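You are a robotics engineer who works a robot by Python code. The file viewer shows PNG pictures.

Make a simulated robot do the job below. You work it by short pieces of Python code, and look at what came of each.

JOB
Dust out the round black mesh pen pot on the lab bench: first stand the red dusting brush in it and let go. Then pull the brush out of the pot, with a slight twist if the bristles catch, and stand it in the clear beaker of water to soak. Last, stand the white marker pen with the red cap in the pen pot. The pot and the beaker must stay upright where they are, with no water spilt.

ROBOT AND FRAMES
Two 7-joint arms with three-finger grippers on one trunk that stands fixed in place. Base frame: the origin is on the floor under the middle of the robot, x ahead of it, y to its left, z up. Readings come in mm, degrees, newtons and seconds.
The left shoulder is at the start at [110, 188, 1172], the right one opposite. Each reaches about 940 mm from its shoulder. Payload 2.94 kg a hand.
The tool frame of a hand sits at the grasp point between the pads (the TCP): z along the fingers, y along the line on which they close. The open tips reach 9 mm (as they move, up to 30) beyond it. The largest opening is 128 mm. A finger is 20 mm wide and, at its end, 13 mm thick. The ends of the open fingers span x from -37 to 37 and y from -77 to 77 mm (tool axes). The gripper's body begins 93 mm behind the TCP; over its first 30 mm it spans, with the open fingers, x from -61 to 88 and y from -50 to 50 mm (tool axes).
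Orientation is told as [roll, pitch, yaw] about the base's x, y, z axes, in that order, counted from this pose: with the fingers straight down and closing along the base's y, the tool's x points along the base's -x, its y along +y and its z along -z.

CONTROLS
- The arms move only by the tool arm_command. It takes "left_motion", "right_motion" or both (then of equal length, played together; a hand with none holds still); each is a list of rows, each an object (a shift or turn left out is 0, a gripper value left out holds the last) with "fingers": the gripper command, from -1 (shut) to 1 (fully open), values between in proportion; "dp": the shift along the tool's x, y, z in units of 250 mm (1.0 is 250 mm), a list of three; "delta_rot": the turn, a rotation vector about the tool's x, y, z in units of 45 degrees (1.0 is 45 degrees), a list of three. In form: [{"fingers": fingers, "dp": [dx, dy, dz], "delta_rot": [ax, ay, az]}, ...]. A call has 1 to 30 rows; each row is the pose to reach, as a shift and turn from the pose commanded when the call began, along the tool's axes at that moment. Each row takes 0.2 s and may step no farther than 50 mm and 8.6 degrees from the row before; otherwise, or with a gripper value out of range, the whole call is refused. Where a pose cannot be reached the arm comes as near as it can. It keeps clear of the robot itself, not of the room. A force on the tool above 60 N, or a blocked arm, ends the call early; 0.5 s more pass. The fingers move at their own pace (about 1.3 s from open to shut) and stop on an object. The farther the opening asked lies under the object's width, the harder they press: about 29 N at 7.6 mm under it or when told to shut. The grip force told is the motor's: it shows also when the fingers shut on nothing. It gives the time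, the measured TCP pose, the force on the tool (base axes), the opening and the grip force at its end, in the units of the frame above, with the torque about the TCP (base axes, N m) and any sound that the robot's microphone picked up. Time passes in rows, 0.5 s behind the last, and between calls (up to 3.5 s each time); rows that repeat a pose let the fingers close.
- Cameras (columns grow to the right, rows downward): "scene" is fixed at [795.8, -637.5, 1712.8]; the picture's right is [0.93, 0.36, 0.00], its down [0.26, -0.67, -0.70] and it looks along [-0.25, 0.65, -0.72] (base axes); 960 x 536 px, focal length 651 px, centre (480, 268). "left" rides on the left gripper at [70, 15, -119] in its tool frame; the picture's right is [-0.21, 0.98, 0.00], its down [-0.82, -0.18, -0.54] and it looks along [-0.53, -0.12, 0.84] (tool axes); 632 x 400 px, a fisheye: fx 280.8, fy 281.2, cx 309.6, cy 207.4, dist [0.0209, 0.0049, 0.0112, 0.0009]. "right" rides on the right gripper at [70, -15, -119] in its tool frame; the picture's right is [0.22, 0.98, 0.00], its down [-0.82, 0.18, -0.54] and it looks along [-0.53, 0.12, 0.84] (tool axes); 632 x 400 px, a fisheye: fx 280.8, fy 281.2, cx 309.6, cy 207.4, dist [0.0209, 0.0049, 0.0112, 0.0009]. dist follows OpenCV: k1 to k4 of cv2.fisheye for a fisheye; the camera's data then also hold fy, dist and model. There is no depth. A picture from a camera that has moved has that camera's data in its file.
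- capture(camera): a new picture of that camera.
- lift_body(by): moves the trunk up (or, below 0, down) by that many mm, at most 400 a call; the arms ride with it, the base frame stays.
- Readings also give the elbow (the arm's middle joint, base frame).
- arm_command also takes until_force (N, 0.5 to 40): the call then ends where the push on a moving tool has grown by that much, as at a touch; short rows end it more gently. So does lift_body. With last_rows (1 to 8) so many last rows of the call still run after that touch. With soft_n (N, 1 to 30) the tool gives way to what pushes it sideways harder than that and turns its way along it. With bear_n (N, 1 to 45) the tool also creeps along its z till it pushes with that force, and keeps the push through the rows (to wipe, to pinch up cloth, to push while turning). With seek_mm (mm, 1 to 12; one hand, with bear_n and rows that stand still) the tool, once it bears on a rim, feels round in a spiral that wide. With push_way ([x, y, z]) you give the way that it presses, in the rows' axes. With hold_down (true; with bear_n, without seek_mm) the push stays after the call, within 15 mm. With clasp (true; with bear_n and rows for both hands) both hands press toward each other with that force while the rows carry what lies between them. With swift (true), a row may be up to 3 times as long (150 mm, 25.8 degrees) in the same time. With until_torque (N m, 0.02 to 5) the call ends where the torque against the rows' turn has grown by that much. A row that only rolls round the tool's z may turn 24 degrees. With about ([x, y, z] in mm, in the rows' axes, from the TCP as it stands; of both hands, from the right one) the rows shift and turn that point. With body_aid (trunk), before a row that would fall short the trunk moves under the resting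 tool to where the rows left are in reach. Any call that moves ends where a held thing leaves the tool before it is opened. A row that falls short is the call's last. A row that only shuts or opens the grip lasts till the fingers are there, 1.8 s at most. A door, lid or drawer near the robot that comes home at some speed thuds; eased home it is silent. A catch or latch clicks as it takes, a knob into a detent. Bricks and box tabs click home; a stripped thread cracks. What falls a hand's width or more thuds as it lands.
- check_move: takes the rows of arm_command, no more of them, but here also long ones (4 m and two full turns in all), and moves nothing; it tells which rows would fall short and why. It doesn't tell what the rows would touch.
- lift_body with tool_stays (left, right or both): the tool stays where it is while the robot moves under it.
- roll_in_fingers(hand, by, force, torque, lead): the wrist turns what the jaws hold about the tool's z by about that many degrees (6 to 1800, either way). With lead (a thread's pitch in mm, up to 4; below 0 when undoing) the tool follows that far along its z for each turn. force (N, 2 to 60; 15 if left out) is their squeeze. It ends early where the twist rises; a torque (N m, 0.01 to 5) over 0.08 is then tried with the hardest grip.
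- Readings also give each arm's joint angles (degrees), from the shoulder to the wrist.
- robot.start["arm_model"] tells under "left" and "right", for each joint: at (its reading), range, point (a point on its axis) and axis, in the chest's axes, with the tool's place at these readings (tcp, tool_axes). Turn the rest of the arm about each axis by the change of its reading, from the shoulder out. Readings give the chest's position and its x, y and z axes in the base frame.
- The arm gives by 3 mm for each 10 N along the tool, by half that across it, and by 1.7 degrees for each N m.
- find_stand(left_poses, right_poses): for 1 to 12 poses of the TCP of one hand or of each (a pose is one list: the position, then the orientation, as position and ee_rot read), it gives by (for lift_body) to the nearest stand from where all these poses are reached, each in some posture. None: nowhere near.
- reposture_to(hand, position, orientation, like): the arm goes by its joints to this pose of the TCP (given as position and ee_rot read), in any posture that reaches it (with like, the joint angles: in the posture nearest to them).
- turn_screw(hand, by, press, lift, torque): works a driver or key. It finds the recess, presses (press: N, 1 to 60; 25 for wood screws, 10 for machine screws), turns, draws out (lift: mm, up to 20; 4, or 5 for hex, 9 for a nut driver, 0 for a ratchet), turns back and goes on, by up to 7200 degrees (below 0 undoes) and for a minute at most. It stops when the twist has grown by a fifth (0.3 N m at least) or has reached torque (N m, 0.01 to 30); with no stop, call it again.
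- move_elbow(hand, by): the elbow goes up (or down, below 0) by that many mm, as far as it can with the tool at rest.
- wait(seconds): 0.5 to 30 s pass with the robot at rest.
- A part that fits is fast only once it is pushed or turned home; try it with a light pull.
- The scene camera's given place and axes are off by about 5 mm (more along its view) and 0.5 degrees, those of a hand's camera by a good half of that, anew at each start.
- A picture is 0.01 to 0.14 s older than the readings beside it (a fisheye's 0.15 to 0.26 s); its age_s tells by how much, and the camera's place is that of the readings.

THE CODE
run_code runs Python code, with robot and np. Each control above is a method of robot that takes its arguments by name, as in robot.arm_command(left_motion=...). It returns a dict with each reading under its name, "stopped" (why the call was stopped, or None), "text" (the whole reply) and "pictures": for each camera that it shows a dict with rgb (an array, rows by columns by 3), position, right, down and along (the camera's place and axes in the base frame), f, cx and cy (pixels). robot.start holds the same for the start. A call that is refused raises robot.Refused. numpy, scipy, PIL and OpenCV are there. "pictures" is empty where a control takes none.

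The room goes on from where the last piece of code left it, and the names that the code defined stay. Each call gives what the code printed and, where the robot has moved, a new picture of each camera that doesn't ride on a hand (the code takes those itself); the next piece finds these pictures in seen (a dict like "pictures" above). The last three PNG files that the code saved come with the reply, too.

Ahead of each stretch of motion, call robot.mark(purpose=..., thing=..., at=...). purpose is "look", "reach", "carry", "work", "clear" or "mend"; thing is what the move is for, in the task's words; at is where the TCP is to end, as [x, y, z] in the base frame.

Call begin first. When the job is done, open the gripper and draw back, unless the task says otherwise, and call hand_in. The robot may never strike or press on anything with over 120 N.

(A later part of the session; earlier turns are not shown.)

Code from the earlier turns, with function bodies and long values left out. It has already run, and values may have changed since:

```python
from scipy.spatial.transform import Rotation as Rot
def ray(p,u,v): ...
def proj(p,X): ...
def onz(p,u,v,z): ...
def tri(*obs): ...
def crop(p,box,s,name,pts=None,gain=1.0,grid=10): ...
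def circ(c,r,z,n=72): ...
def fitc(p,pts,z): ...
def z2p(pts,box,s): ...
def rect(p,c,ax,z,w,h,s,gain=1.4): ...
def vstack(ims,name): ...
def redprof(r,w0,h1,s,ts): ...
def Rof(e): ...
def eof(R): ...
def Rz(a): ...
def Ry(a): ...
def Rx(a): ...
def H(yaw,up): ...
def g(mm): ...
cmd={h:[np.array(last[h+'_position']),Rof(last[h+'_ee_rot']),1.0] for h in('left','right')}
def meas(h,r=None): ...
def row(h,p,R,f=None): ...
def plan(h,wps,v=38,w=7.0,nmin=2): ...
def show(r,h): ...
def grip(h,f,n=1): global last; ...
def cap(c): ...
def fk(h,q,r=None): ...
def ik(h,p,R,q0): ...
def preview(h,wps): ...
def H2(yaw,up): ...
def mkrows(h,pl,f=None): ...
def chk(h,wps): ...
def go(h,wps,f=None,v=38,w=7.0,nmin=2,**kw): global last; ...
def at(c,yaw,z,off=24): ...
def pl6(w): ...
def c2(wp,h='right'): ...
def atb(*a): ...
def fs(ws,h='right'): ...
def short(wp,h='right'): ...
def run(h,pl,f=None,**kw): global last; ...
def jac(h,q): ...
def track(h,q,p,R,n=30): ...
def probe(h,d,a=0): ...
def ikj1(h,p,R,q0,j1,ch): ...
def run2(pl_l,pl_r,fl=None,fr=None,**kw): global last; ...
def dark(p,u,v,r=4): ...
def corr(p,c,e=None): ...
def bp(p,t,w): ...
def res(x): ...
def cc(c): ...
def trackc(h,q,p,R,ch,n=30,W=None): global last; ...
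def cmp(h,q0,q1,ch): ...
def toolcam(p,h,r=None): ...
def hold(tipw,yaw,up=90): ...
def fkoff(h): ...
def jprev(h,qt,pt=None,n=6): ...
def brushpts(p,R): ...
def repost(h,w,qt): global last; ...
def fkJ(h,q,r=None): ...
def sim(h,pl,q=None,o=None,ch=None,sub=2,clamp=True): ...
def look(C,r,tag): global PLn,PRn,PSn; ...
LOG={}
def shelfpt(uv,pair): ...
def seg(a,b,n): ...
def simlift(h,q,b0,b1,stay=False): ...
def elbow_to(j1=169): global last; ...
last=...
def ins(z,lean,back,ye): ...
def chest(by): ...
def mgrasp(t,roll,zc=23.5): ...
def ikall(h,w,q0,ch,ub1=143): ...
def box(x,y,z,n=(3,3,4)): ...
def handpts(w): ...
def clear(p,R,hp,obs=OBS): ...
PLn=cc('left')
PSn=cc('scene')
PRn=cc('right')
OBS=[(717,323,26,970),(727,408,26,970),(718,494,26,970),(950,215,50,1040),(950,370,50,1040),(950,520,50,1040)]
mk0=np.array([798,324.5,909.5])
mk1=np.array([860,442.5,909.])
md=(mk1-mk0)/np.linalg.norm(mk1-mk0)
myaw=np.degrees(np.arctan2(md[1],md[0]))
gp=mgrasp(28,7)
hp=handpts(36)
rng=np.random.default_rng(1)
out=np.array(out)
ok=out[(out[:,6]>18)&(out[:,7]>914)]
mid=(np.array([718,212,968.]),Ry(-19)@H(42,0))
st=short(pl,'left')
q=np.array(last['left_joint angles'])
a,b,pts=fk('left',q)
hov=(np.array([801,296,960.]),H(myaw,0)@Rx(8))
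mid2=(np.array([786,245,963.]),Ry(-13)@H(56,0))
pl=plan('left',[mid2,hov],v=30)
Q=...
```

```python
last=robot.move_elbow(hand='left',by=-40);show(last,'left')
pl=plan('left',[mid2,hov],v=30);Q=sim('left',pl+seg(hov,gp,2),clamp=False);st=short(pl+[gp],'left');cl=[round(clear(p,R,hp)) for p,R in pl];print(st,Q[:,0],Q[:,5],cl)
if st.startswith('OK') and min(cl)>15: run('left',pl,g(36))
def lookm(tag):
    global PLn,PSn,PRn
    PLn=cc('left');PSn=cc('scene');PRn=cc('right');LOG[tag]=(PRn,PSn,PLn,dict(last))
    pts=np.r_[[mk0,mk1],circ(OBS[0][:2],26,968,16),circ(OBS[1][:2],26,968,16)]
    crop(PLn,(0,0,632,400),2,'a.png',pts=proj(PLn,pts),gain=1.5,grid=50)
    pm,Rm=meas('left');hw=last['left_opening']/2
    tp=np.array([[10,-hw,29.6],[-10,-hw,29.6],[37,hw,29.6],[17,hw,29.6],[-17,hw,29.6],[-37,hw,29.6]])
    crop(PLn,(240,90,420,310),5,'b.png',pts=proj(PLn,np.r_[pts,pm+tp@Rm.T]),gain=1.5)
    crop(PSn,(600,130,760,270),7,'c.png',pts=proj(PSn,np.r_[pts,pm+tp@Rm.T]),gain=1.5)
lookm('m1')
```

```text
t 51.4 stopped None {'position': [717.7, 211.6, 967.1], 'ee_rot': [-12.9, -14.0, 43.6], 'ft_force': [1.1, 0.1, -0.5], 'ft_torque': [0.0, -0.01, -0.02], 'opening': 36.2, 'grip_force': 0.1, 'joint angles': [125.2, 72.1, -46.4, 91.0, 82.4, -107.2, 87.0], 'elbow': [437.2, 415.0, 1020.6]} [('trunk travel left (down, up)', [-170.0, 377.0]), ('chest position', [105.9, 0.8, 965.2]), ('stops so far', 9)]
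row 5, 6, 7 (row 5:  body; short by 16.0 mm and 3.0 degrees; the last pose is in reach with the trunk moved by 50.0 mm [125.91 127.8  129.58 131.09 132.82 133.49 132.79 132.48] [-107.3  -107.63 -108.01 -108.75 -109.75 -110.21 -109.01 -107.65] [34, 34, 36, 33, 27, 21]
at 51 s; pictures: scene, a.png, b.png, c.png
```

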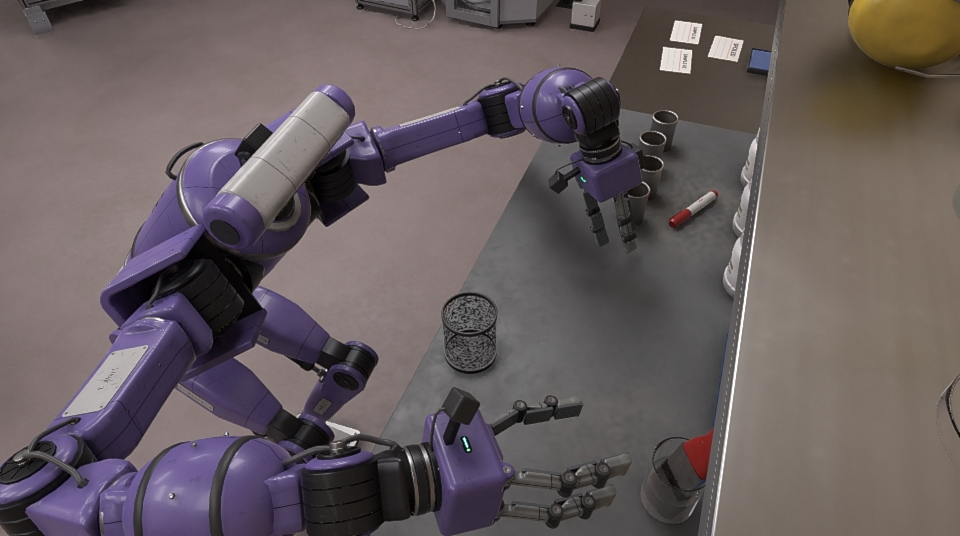

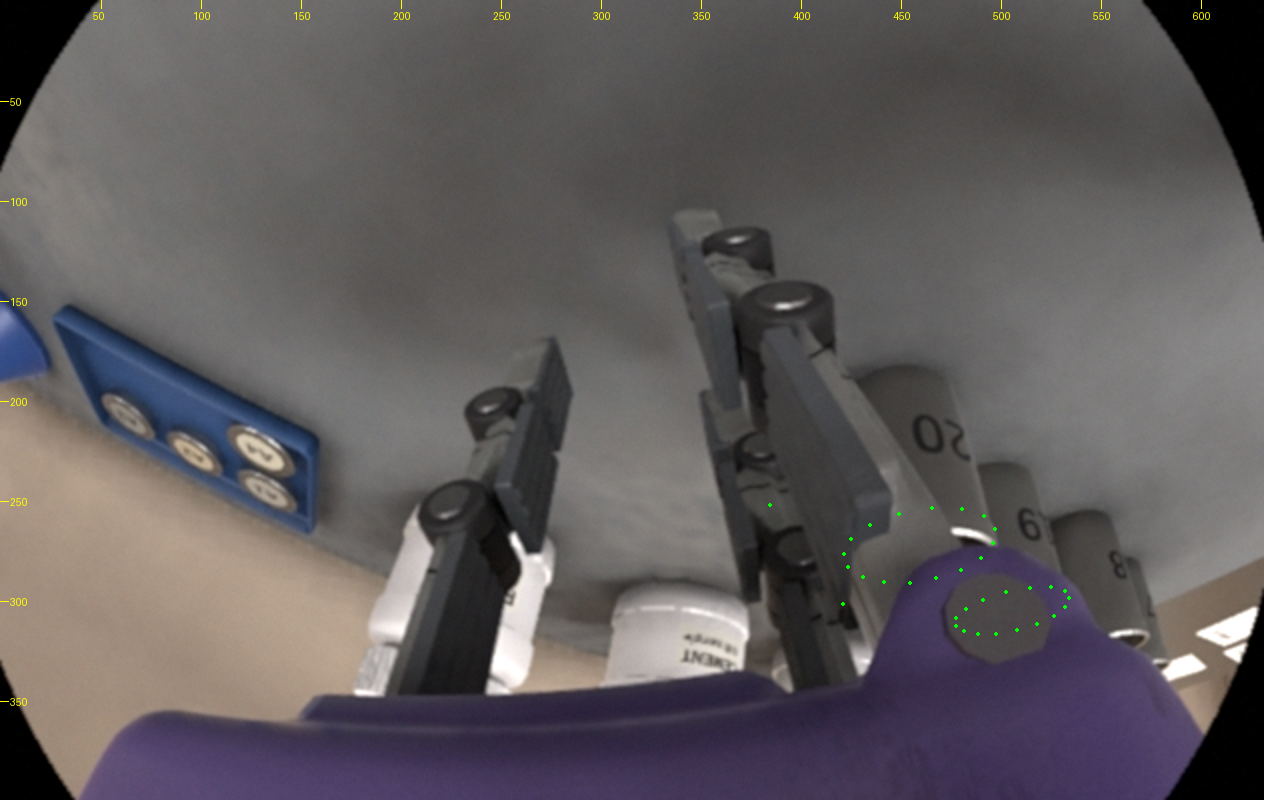

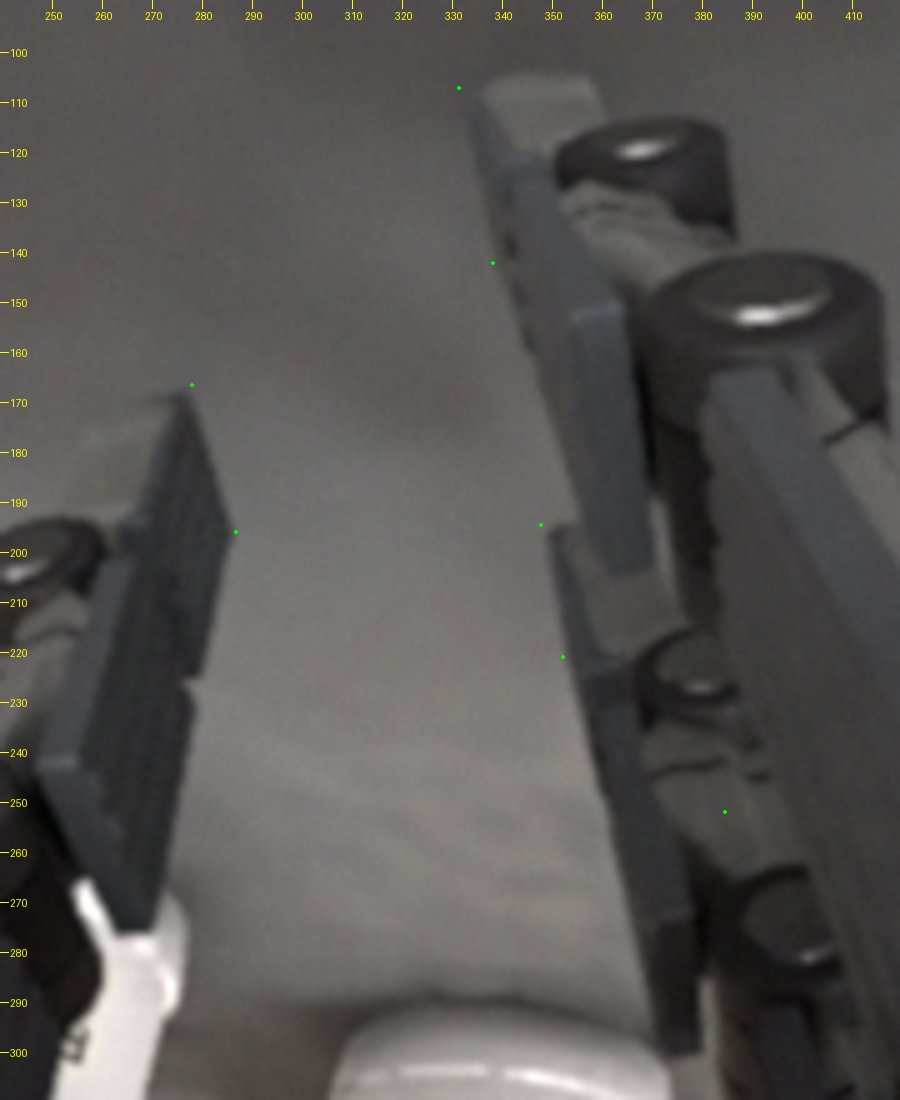

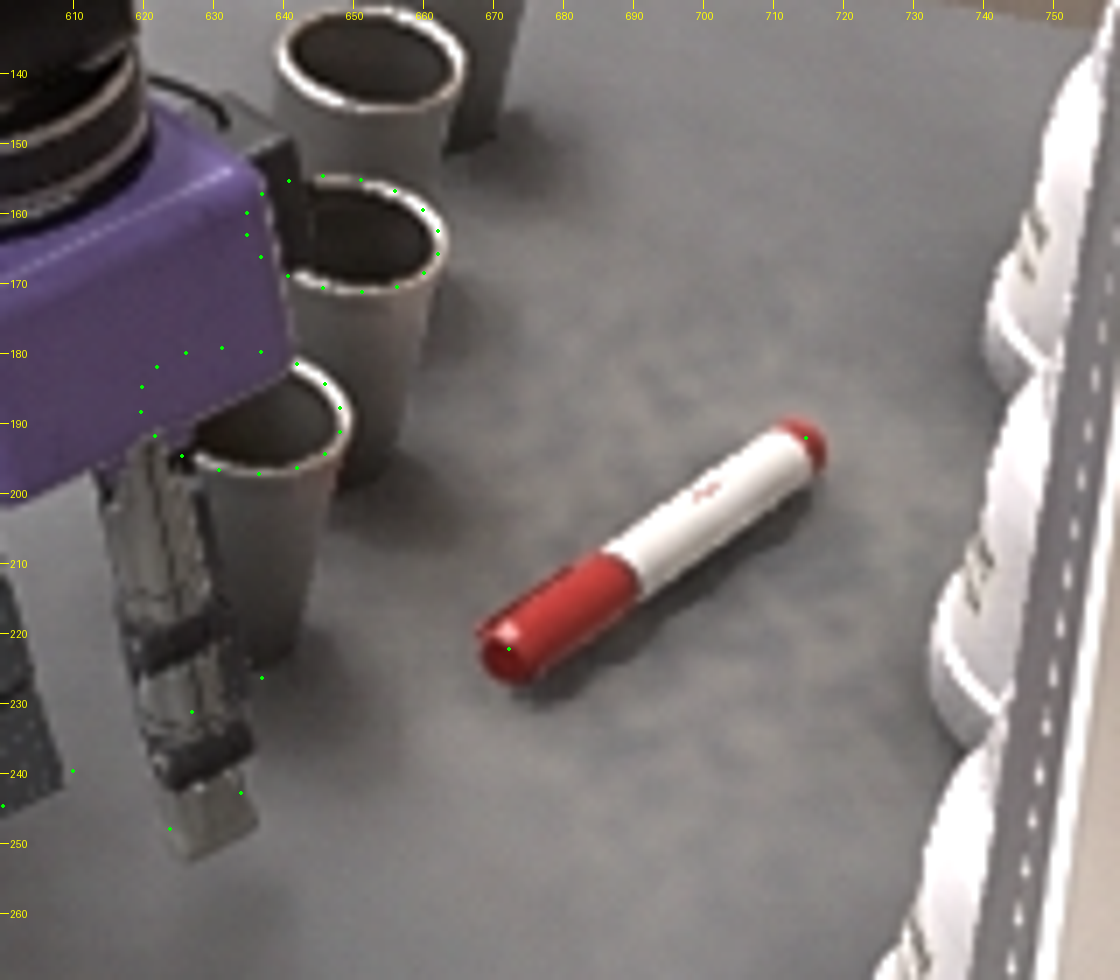

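```python
p0,Rc=cmd['left'][:2]
for d in ([0,0,20],[0,0,40],[0,0,60],[0,0,100],[60,0,0],[120,0,0],[150,0,-30],[0,-200,0],[-150,0,30],[0,200,30]): probe('left',d)
for a,dx,dz in ((15,0,40),(15,0,80),(25,0,120),(30,0,200),(15,100,40),(20,100,80),(20,130,40)):
    R=Ry(-a)@Rc;w=(p0-Rc[:,2]*238+[dx,0,dz]+R[:,2]*238,R);print(a,dx,dz,short([w],'left'),sim('left',seg((p0,Rc),w,10),clamp=False)[-1].round())
for roll in (7,10,13,16):
  for dz in (0,-50,-100):
    g_=mgrasp(28,roll);ws=[(np.array([786,245,960.]),Ry(-17)@H(56,0)),(np.array([801,296,955.]),H(myaw,0)@Rx(roll+2)),g_]
    ws=[(p+[-dz*.28,0,dz],R) for p,R in ws];pl=plan('left',ws,v=30);print(roll,dz,short(pl,'left')[:70],sim('left',pl,clamp=False)[-1].round(),round(clear(*g_,hp),1))
```

```text
left [ 0.  0. 20.] 0 OK every row is in reach len 20 [ 128.   71.  -46.   89.   83. -109.   86.]
left [ 0.  0. 40.] 0 OK every row is in reach len 40 [ 130.   70.  -46.   86.   83. -111.   85.]
left [ 0.  0. 60.] 0 row 1 (row 1:  body; short by 20.0 mm and 0.0 degrees; the last pose is in reach with the trunk move len 40 [ 130.   70.  -46.   86.   83. -111.   85.]
left [  0.   0. 100.] 0 row 1 (row 1:  body; short by 75.0 mm and 0.0 degrees; the last pose is in reach with the trunk move len 25 [ 129.   71.  -46.   88.   83. -110.   86.]
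left [60.  0.  0.] 0 OK every row is in reach len 60 [ 129.   65.  -50.   76.   77. -105.   78.]
left [120.   0.   0.] 0 row 1 (row 1:  body; short by 30.0 mm and 0.0 degrees len 90 [ 131.   62.  -51.   67.   75. -103.   73.]
left [150.   0. -30.] 0 row 1 (row 1:  body; short by 27.0 mm and 0.0 degrees len 126 [131.  58. -53.  59.  73. -99.  69.]
left [   0. -200.    0.] 0 row 1 (row 1:  body; short by 58.0 mm and 0.0 degrees; the last pose is in reach with the trunk move len 142 [ 132.   56.  -51.   88.   79. -110.  100.]
left [-150.    0.   30.] 0 OK every row is in reach len 153 [ 125.   85.  -38.  116.  100. -113.  105.]
left [  0. 200.  30.] 0 OK every row is in reach len 202 [ 123.   87.  -44.   75.   84. -106.   59.]
15 0 40 OK every row is in reach [ 130.   70.  -46.   87.   72. -100.   82.]
15 0 80 row 1 (row 1:  body; short by 10.0 mm and 1.0 degrees; the last pose is in reach with the trunk moved by -50.0 mm [ 135.   68.  -47.   81.   72. -103.   80.]
25 0 120 row 1 (row 1:  body; short by 107.0 mm and 14.0 degrees [141.  66. -47.  75.  66. -98.  75.]
30 0 200 row 1 (row 1:  body; short by 227.0 mm and 24.0 degrees; the last pose is in reach with the trunk moved by 50.0 mm [152.  59. -49.  59.  61. -96.  67.]
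15 100 40 row 1 (row 1:  body; short by 64.0 mm and 6.0 degrees [136.  58. -51.  58.  66. -92.  68.]
20 100 80 row 1 (row 1:  body; short by 115.0 mm and 11.0 degrees [142.  56. -52.  51.  63. -90.  64.]
20 130 40 row 1 (row 1:  body; short by 85.0 mm and 8.0 degrees [139.  53. -52.  46.  63. -84.  62.]
7 0 row 5 (row 5:  body; short by 8.0 mm and 2.0 degrees; the last pose is [ 132.   62.  -53.   39.   76. -108.   68.] 9.1
7 -50 OK every row is in reach [ 128.   61.  -53.   38.   76. -103.   67.] 9.1
7 -100 OK every row is in reach [124.  59. -53.  35.  76. -98.  66.] 9.1
10 0 OK every row is in reach [ 130.   65.  -51.   45.   78. -106.   71.] 7.0
10 -50 OK every row is in reach [ 125.   64.  -51.   44.   78. -101.   70.] 7.0
10 -100 OK every row is in reach [121.  62. -51.  42.  78. -96.  69.] 7.0
13 0 OK every row is in reach [ 127.   68.  -48.   50.   80. -104.   73.] 5.0
13 -50 OK every row is in reach [123.  67. -49.  49.  80. -99.  72.] 5.0
13 -100 OK every row is in reach [119.  65. -49.  47.  79. -94.  71.] 5.0
16 0 OK every row is in reach [ 125.   70.  -46.   54.   81. -101.   74.] 2.2
16 -50 OK every row is in reach [120.  69. -47.  54.  81. -96.  74.] 2.2
16 -100 OK every row is in reach [116.  67. -47.  52.  81. -91.  72.] 2.2
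at 51 s; pictures: scene
```

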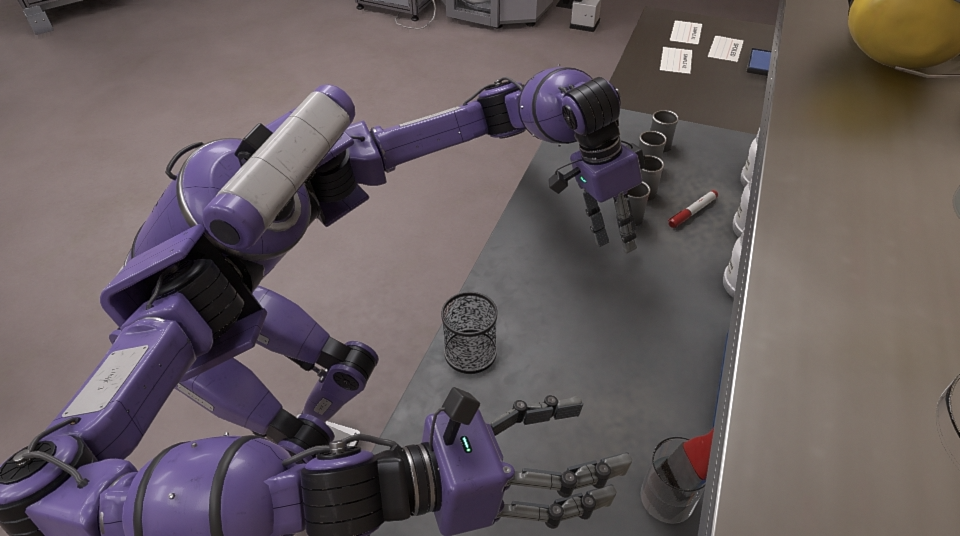

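```python
gp=mgrasp(28,7.5)
for pos,tl in (((803,290,958),14),((803,290,958),18),((805,300,958),18),((805,300,958),22)):
    hov=(np.array(pos,float),Rot.from_rotvec(np.array([.35,-.94,0])*tl,degrees=True).as_matrix()@H(myaw,0));mid2=(np.array([782,240,962.]),Ry(-19)@H(55,0))
    pl=plan('left',[mid2,hov],v=30);Q=sim('left',pl,clamp=False)
    print(pos,tl,Q[:,0].round(1),[round(clear(p,R,hp)) for p,R in pl],round(min((p+hp@R.T)[:,2].min() for p,R in pl)))
    q=Q[-1];a,b,pts=fk('left',q)
    for j in (125.5,124):
        q2,e=ikj1('left',a,b,q,j,last);Q2=sim('left',seg(hov,gp,5),q2,clamp=False);print('    ',j,round(fk('left',q2)[2][3][2]-pts[3][2]),Q2[-1].round(1))
```

```text
(803, 290, 958) 14 [125.3 126.  126.8 128.  130.3 131.2] [34, 33, 33, 31, 28, 26] 918
     125.5 -28 [ 128.    59.6  -37.2   39.6   63.4 -111.9   66.6]
     124 -36 [ 127.    58.4  -32.3   39.6   59.  -113.2   65.8]
(803, 290, 958) 18 [125.4 126.1 126.8 127.6 129.  129.5] [34, 33, 33, 31, 26, 25] 915
     125.5 -19 [ 129.5   60.9  -43.1   39.7   68.7 -110.1   67.5]
     124 -26 [ 128.5   60.1  -39.3   39.6   65.4 -111.2   67. ]
(805, 300, 958) 18 [125.4 126.1 126.9 127.8 129.1 129.5] [34, 33, 33, 30, 25, 20] 915
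     125.5 -18 [ 129.4   60.9  -43.    39.7   68.6 -110.2   67.5]
     124 -26 [ 128.5   60.1  -39.2   39.6   65.2 -111.3   67. ]
(805, 300, 958) 22 [125.4 126.2 127.  127.5 127.8 127.8] [34, 33, 33, 30, 24, 19] 912
     125.5 -10 [ 130.6   61.8  -47.5   39.8   72.3 -108.9   68. ]
     124 -17 [ 129.7   61.2  -44.3   39.7   69.6 -109.8   67.6]
at 51 s; pictures: none, as the robot has not moved
```

```python
def mclear(p,R,hp):
    X=p+hp@R.T-mk0;t=np.clip(X@md,0,135);return (np.linalg.norm(X-t[:,None]*md,axis=1)-10).min()
hov=(np.array([799,289,962.]),Rot.from_rotvec(np.array([.35,-.94,0])*18,degrees=True).as_matrix()@H(myaw,0))
pl=plan('left',[mid2,hov],v=30);Q=sim('left',pl,clamp=False);st=short(pl,'left');cl=[round(clear(p,R,hp)) for p,R in pl];print(st,Q[:,0],cl,mclear(*hov,hp))
if st.startswith('OK') and min(cl)>15: run('left',pl,g(36))
lookm('m2')
```

```text
OK every row is in reach [125.37 125.99 126.78 127.68 129.18 129.65] [34, 34, 34, 31, 25, 24] 14.024051157611389
t 52.1 stopped stopped in row 2 (right hand): the arm was blocked (arm near the robot's body); the commanded pose is now the measured one {'position': [718.8, 209.9, 965.9], 'ee_rot': [-12.8, -14.1, 43.6], 'ft_force': [-0.1, -0.1, -0.6], 'ft_torque': [0.04, -0.03, -0.04], 'opening': 36.2, 'grip_force': 0.1, 'joint angles': [125.2, 72.1, -46.3, 91.1, 82.3, -107.2, 87.0], 'elbow': [437.2, 415.0, 1020.6]} [("left joints allow a turn about the tool's z of", [90.0, -80.0]), ('trunk travel left (down, up)', [-169.0, 378.0]), ('chest position', [106.0, 0.8, 965.2]), ('stops so far', 10), ('stopped in row 2 (right hand)', "the arm was blocked (arm near the robot's body); the commanded pose is now the measured one")]
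at 52 s; pictures: scene, a.png, b.png, c.png
```

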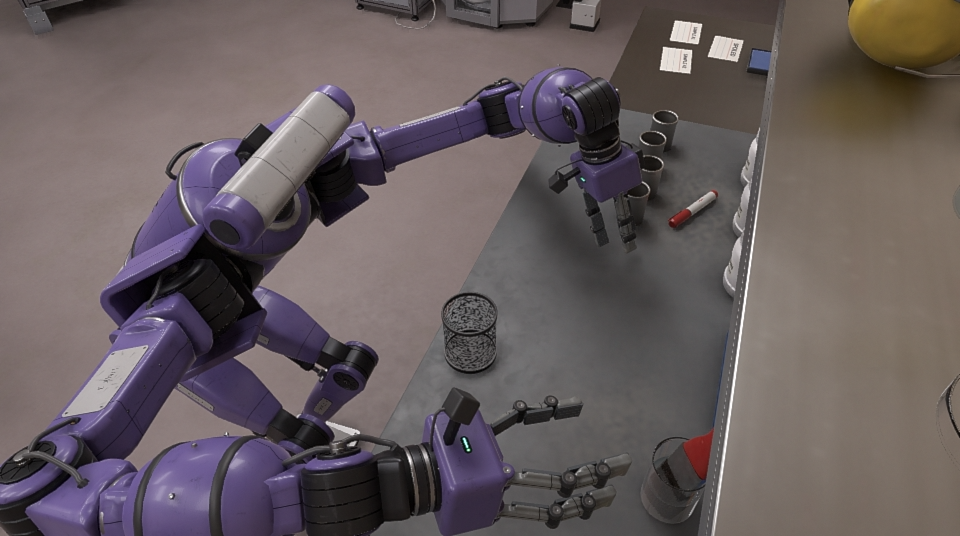

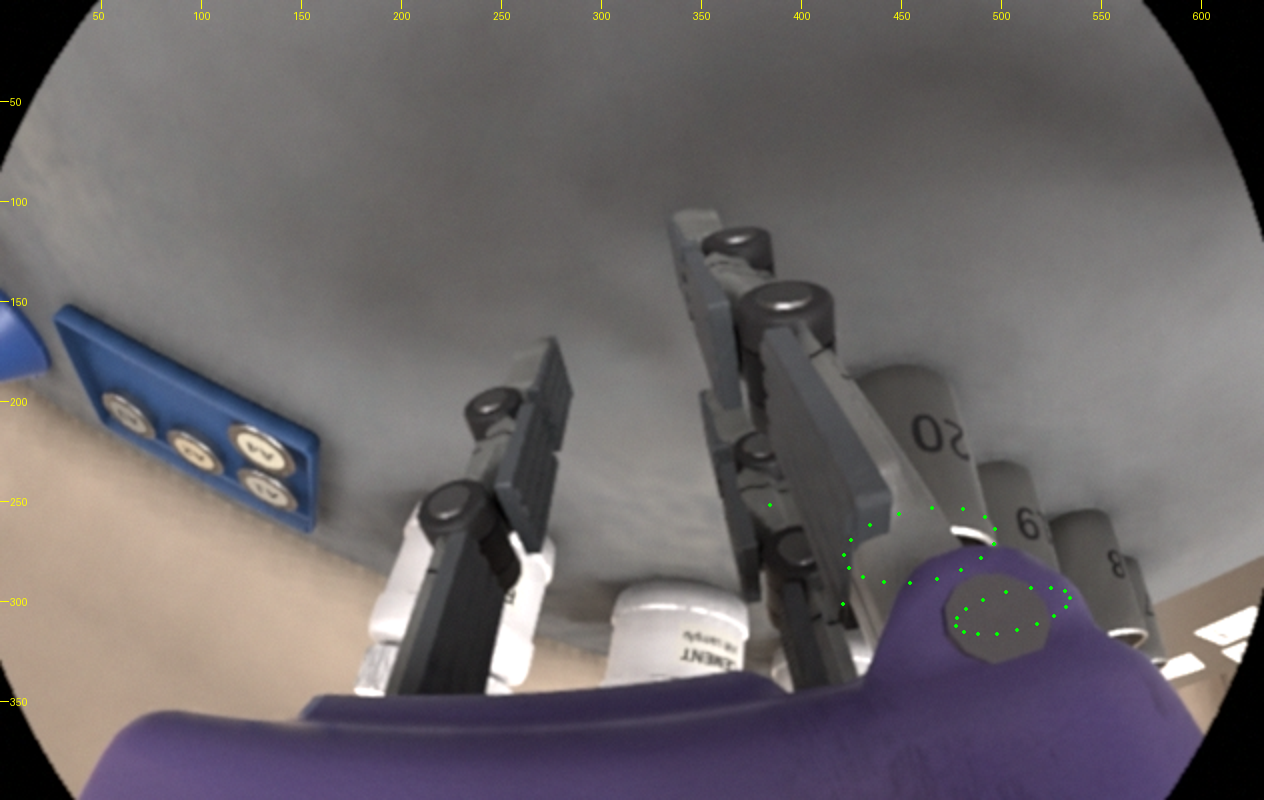

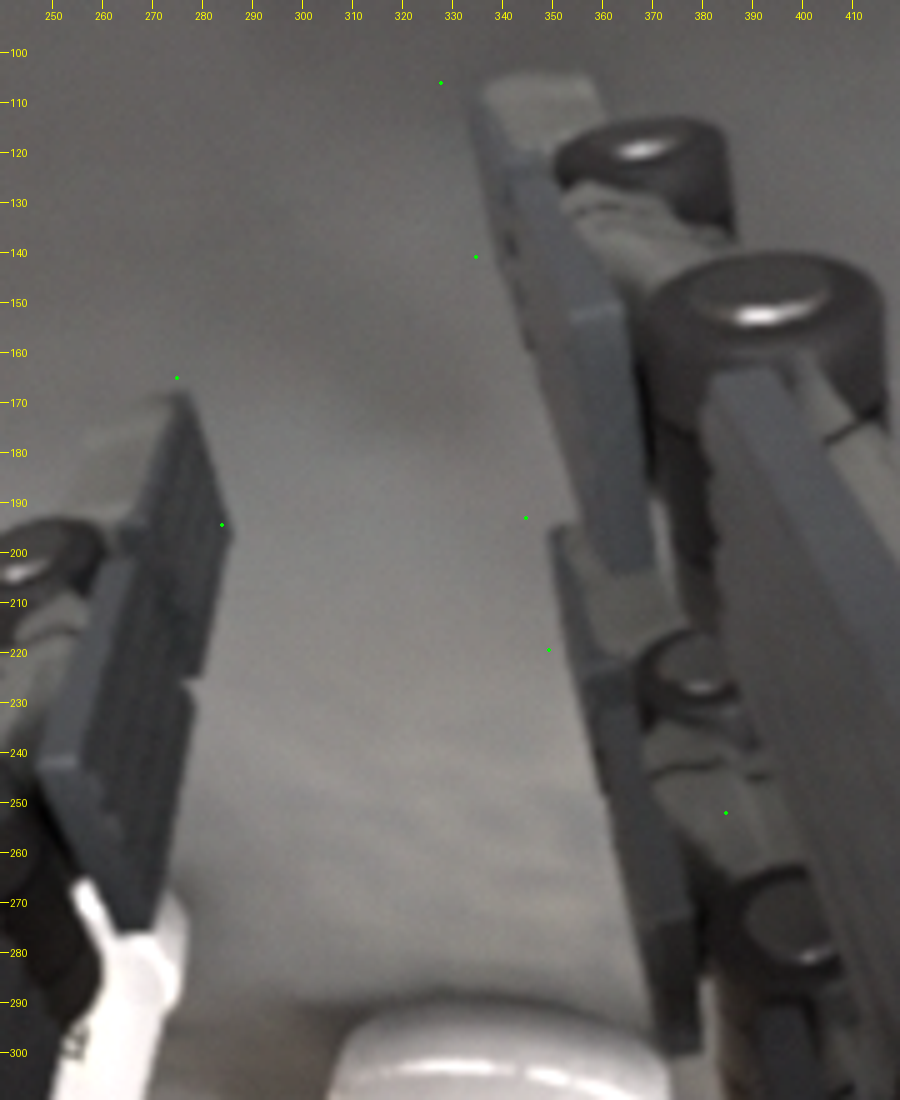

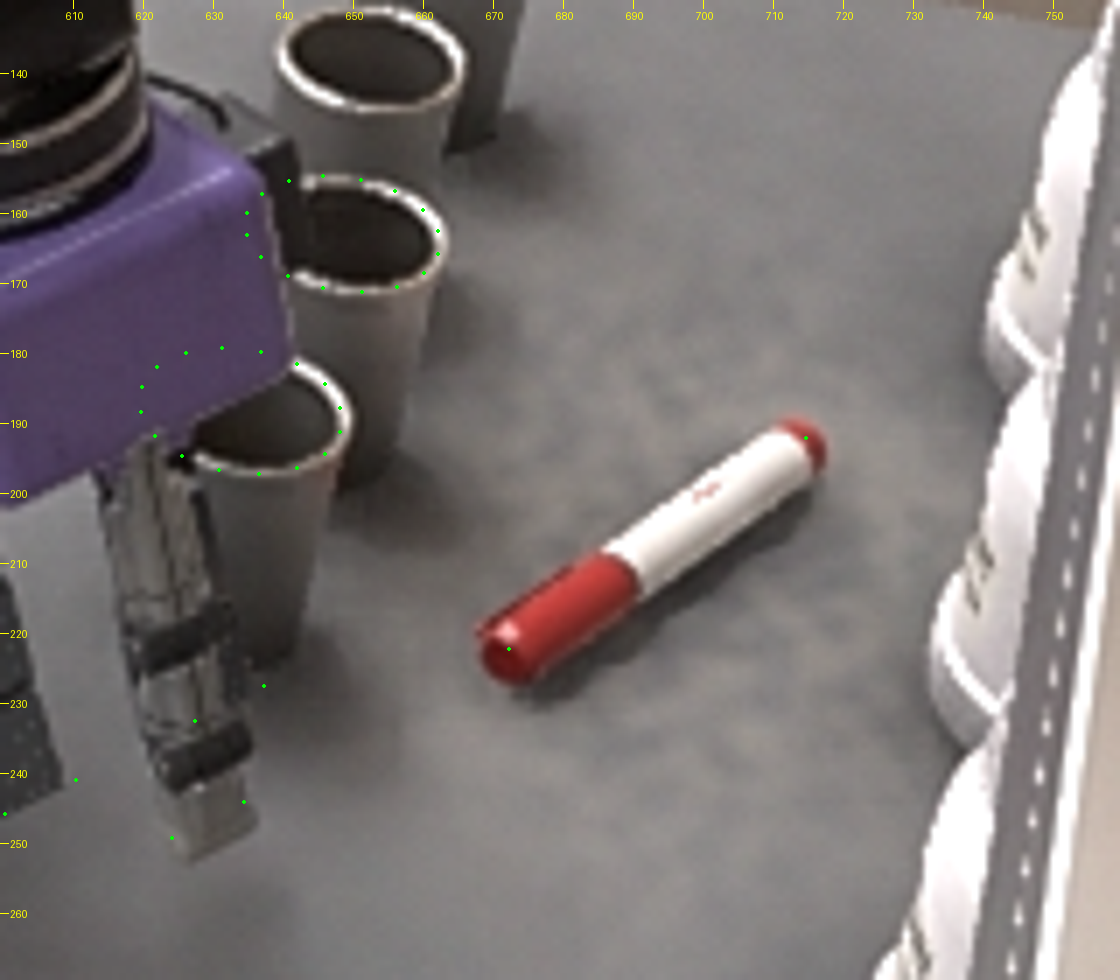

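```python
print(last['right_joint angles'])
for h in('left','right'):cmd[h][0],cmd[h][1]=meas(h)
pll=plan('left',[mid2,hov],v=30);n=len(pll);p0,Rc=cmd['right'][:2]
u=np.linspace(0,1,n+1)[1:];plr=[(p0+np.array([-35,-20,75])*np.sin(s*np.pi/2),Rc) for s in u]
print(sim('right',plr).round(1),sim('left',pll,clamp=False)[:,0])
st=robot.check_move(left_motion=mkrows('left',pll),right_motion=mkrows('right',plr))['text'];print(st)
if st.startswith('every') and sim('right',plr)[-1,0]>165:
    robot.mark(purpose='reach',thing='white marker pen with the red cap',at=list(map(float,gp[0])))
    run2(pll,plr,g(36),1.0)
lookm('m3')
```

```text
[160.6, 104.8, -103.1, 91.7, -34.6, 31.6, -44.2]
[[ 162.8  105.5 -102.2   91.3  -37.7   34.2  -40.6]
 [ 164.7  105.9 -101.2   90.5  -39.8   36.9  -38. ]
 [ 166.3  106.1 -100.3   89.7  -41.4   39.3  -36. ]
 [ 167.4  106.2  -99.5   89.   -42.5   41.2  -34.6]
 [ 168.1  106.2  -99.    88.5  -43.1   42.4  -33.8]
 [ 168.3  106.2  -98.8   88.4  -43.3   42.8  -33.5]] [125.4  126.04 126.85 127.75 129.26 129.74]
every row is in reach
t 53.1 stopped stopped in row 3 (left hand): the arm was blocked (arm near the robot's body); the commanded pose is now the measured one {'position': [737.6, 215.4, 966.3], 'ee_rot': [-14.2, -12.7, 47.0], 'ft_force': [0.7, 0.6, 0.4], 'ft_torque': [-0.02, 0.02, -0.03], 'opening': 36.2, 'grip_force': 0.0, 'joint angles': [126.6, 71.2, -48.2, 86.5, 81.7, -105.5, 87.4], 'elbow': [441.3, 412.7, 1021.5]} [("left joints allow a turn about the tool's z of", [20.0, -80.0]), ("right joints allow a turn about the tool's z of", [210.0, -40.0]), ('trunk travel left (down, up)', [-169.0, 378.0]), ('chest position', [106.2, 0.6, 965.4]), ('stops so far', 11), ('stopped in row 3 (left hand)', "the arm was blocked (arm near the robot's body);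 the commanded pose is now the measured one")]
t 53.1 stopped stopped in row 3 (left hand): the arm was blocked (arm near the robot's body); the commanded pose is now the measured one {'position': [751.5, -302.0, 1141.7], 'ee_rot': [20.2, 78.5, -120.3], 'ft_force': [0.1, -0.5, -0.5], 'ft_torque': [-0.03, -0.01, -0.01], 'opening': 127.9, 'grip_force': 0.1, 'joint angles': [162.8, 105.7, -100.7, 90.9, -38.6, 35.6, -39.4], 'elbow': [260.6, -522.6, 1073.7]} [("left joints allow a turn about the tool's z of", [20.0, -80.0]), ("right joints allow a turn about the tool's z of", [210.0, -40.0]), ('trunk travel left (down, up)', [-169.0, 378.0]), ('chest position', [106.2, 0.6, 965.4]), ('stops so far', 11), ('stopped in row 3 (left hand)', "the arm was blocked (arm near the robot's body); the commanded pose is now the measured one")]
at 53 s; pictures: scene, a.png, b.png, c.png
```

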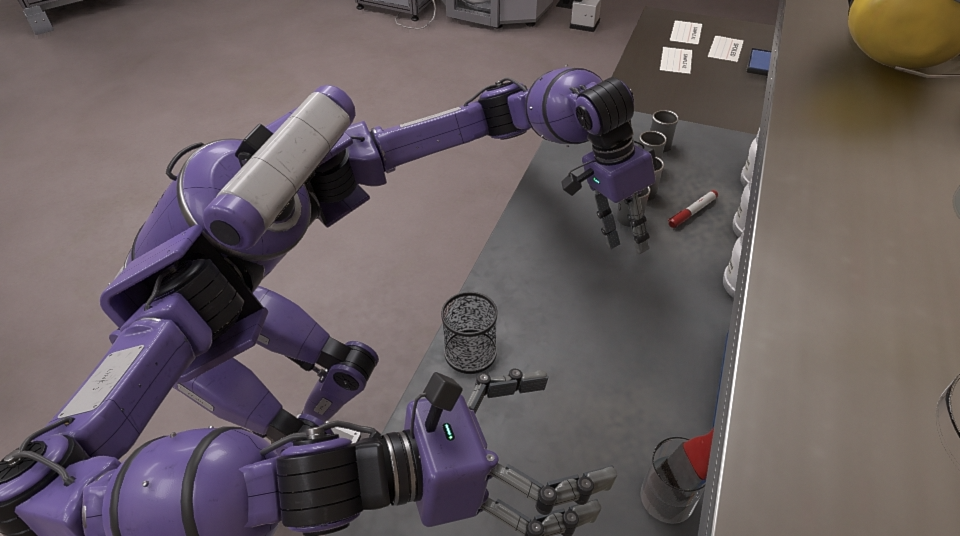

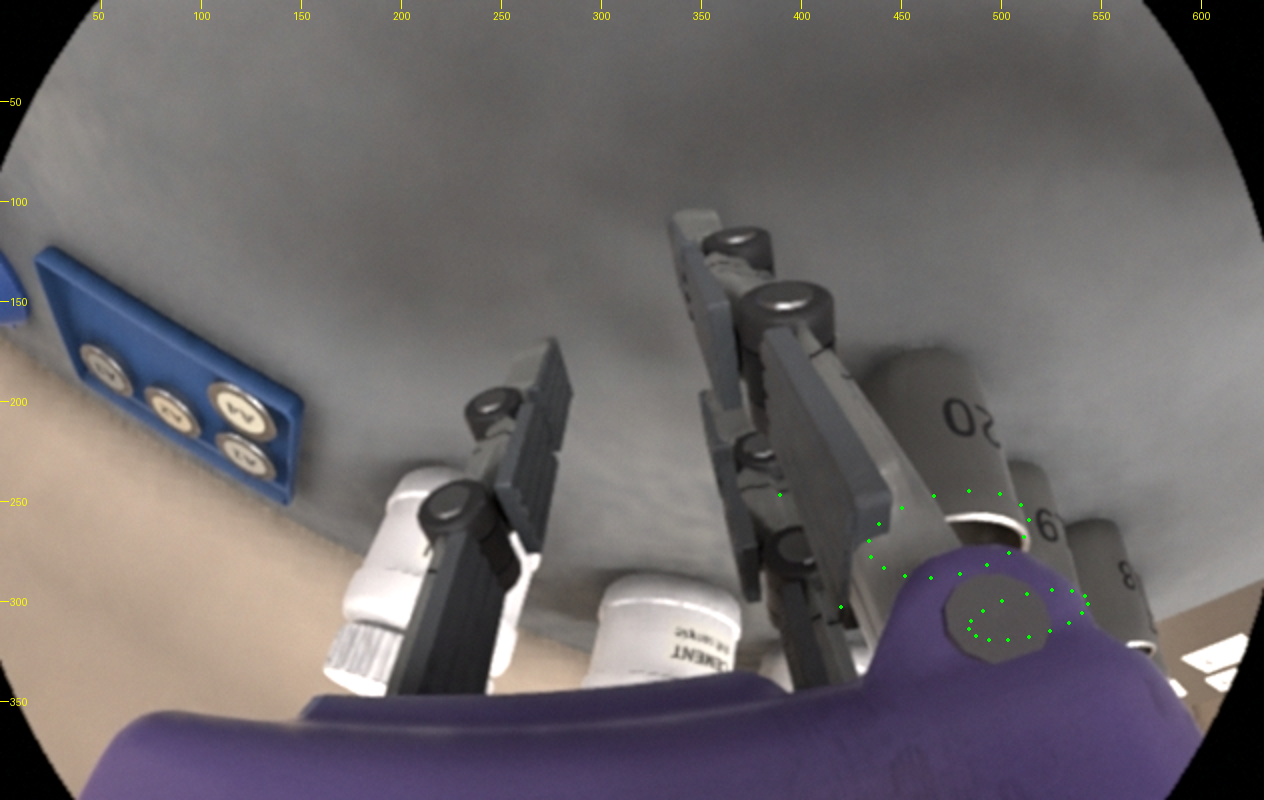

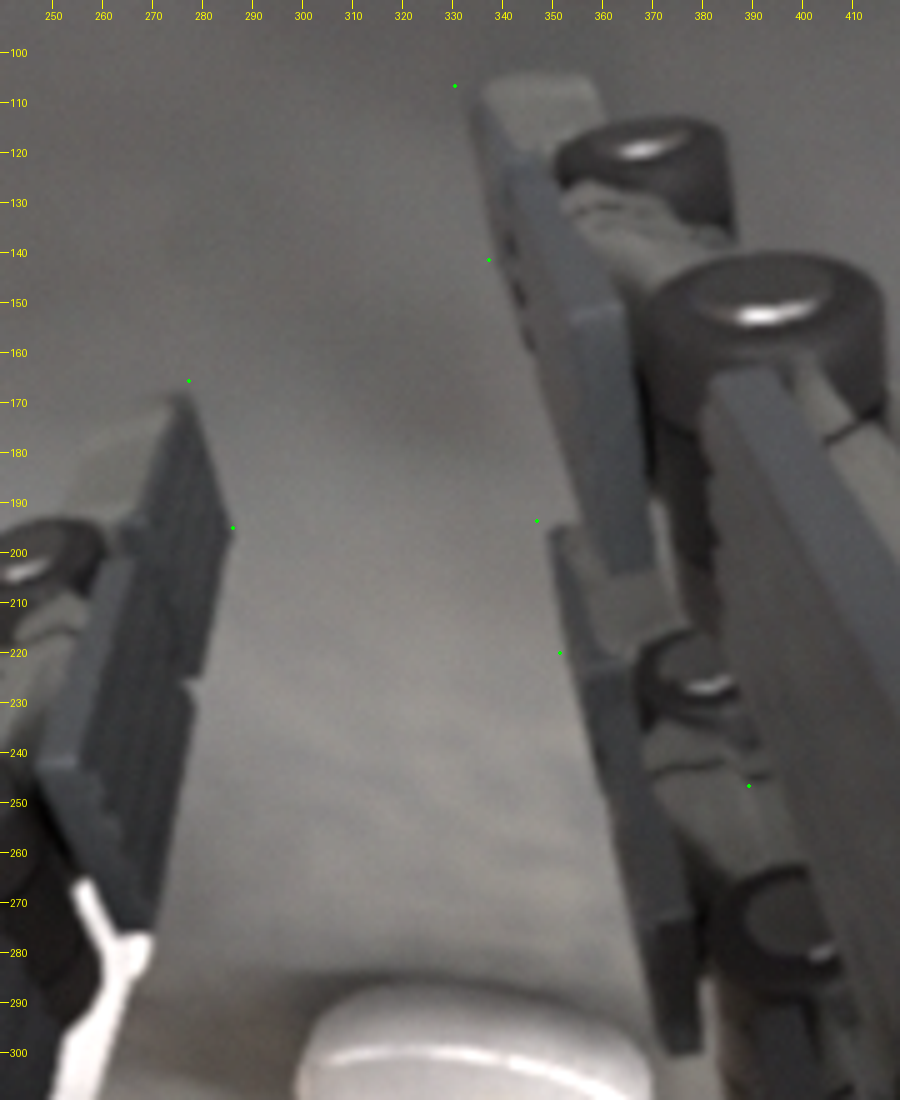

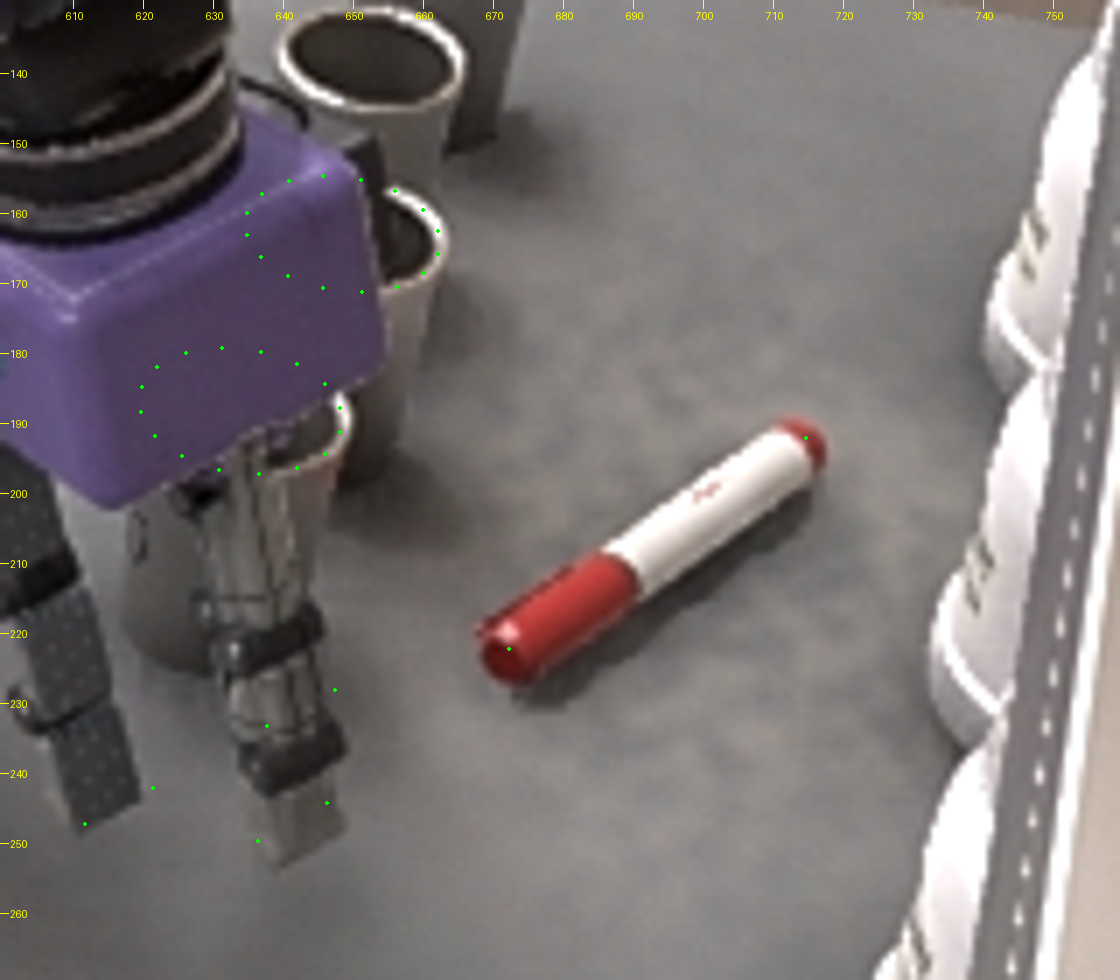

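```python
OBS[0]=(718,328,26,972);OBS[1]=(728,413,26,972)
pll=plan('left',[mid2,hov],v=16,w=4);n=len(pll);p0,Rc=cmd['right'][:2]
u=np.linspace(0,1,n+1)[1:];plr=[(p0+np.array([-20,-12,45])*np.sin(s*np.pi/2),Rc) for s in u]
print(sim('right',plr)[:,0],sim('left',pll,clamp=False)[:,0])
st=robot.check_move(left_motion=mkrows('left',pll),right_motion=mkrows('right',plr))['text'];print(st)
if st.startswith('every'): run2(pll,plr,g(36),1.0)
lookm('m4')
```

```text
[163.71 164.53 165.28 165.93 166.46 166.85 167.08 167.16] [126.71 127.1  127.55 127.93 128.5  129.39 130.27 130.53]
every row is in reach
t 54.4 stopped stopped in row 5 (left hand): the arm was blocked (arm near the robot's body); the commanded pose is now the measured one {'position': [765.8, 227.4, 963.4], 'ee_rot': [-15.2, -11.3, 52.9], 'ft_force': [1.3, 0.2, -1.2], 'ft_torque': [0.01, 0.0, -0.03], 'opening': 36.2, 'grip_force': 0.0, 'joint angles': [126.9, 69.0, -48.5, 79.5, 79.1, -104.6, 88.1], 'elbow': [450.5, 401.7, 1021.2]} [("left joints allow a turn about the tool's z of", [10.0, -80.0]), ("right joints allow a turn about the tool's z of", [210.0, -50.0]), ('trunk travel left (down, up)', [-168.0, 379.0]), ('chest position', [106.4, 0.6, 965.4]), ('stops so far', 12), ('stopped in row 5 (left hand)', "the arm was blocked (arm near the robot's body); the commanded pose is now the measured one")]
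t 54.4 stopped stopped in row 5 (left hand): the arm was blocked (arm near the robot's body); the commanded pose is now the measured one {'position': [742.1, -307.0, 1163.4], 'ee_rot': [20.2, 78.3, -120.1], 'ft_force': [-0.4, 0.3, -0.6], 'ft_torque': [0.03, 0.02, -0.02], 'opening': 127.9, 'grip_force': 0.1, 'joint angles': [164.0, 105.8, -98.4, 89.7, -40.9, 38.9, -36.5], 'elbow': [257.8, -521.7, 1077.6]} [("left joints allow a turn about the tool's z of", [10.0, -80.0]), ("right joints allow a turn about the tool's z of", [210.0, -50.0]), ('trunk travel left (down, up)', [-168.0, 379.0]), ('chest position', [106.4, 0.6, 965.4]), ('stops so far', 12), ('stopped in row 5 (left hand)', "the arm was blocked (arm near the robot's body); the commanded pose is now the measured one")]
at 54 s; pictures: scene, a.png, b.png, c.png
```

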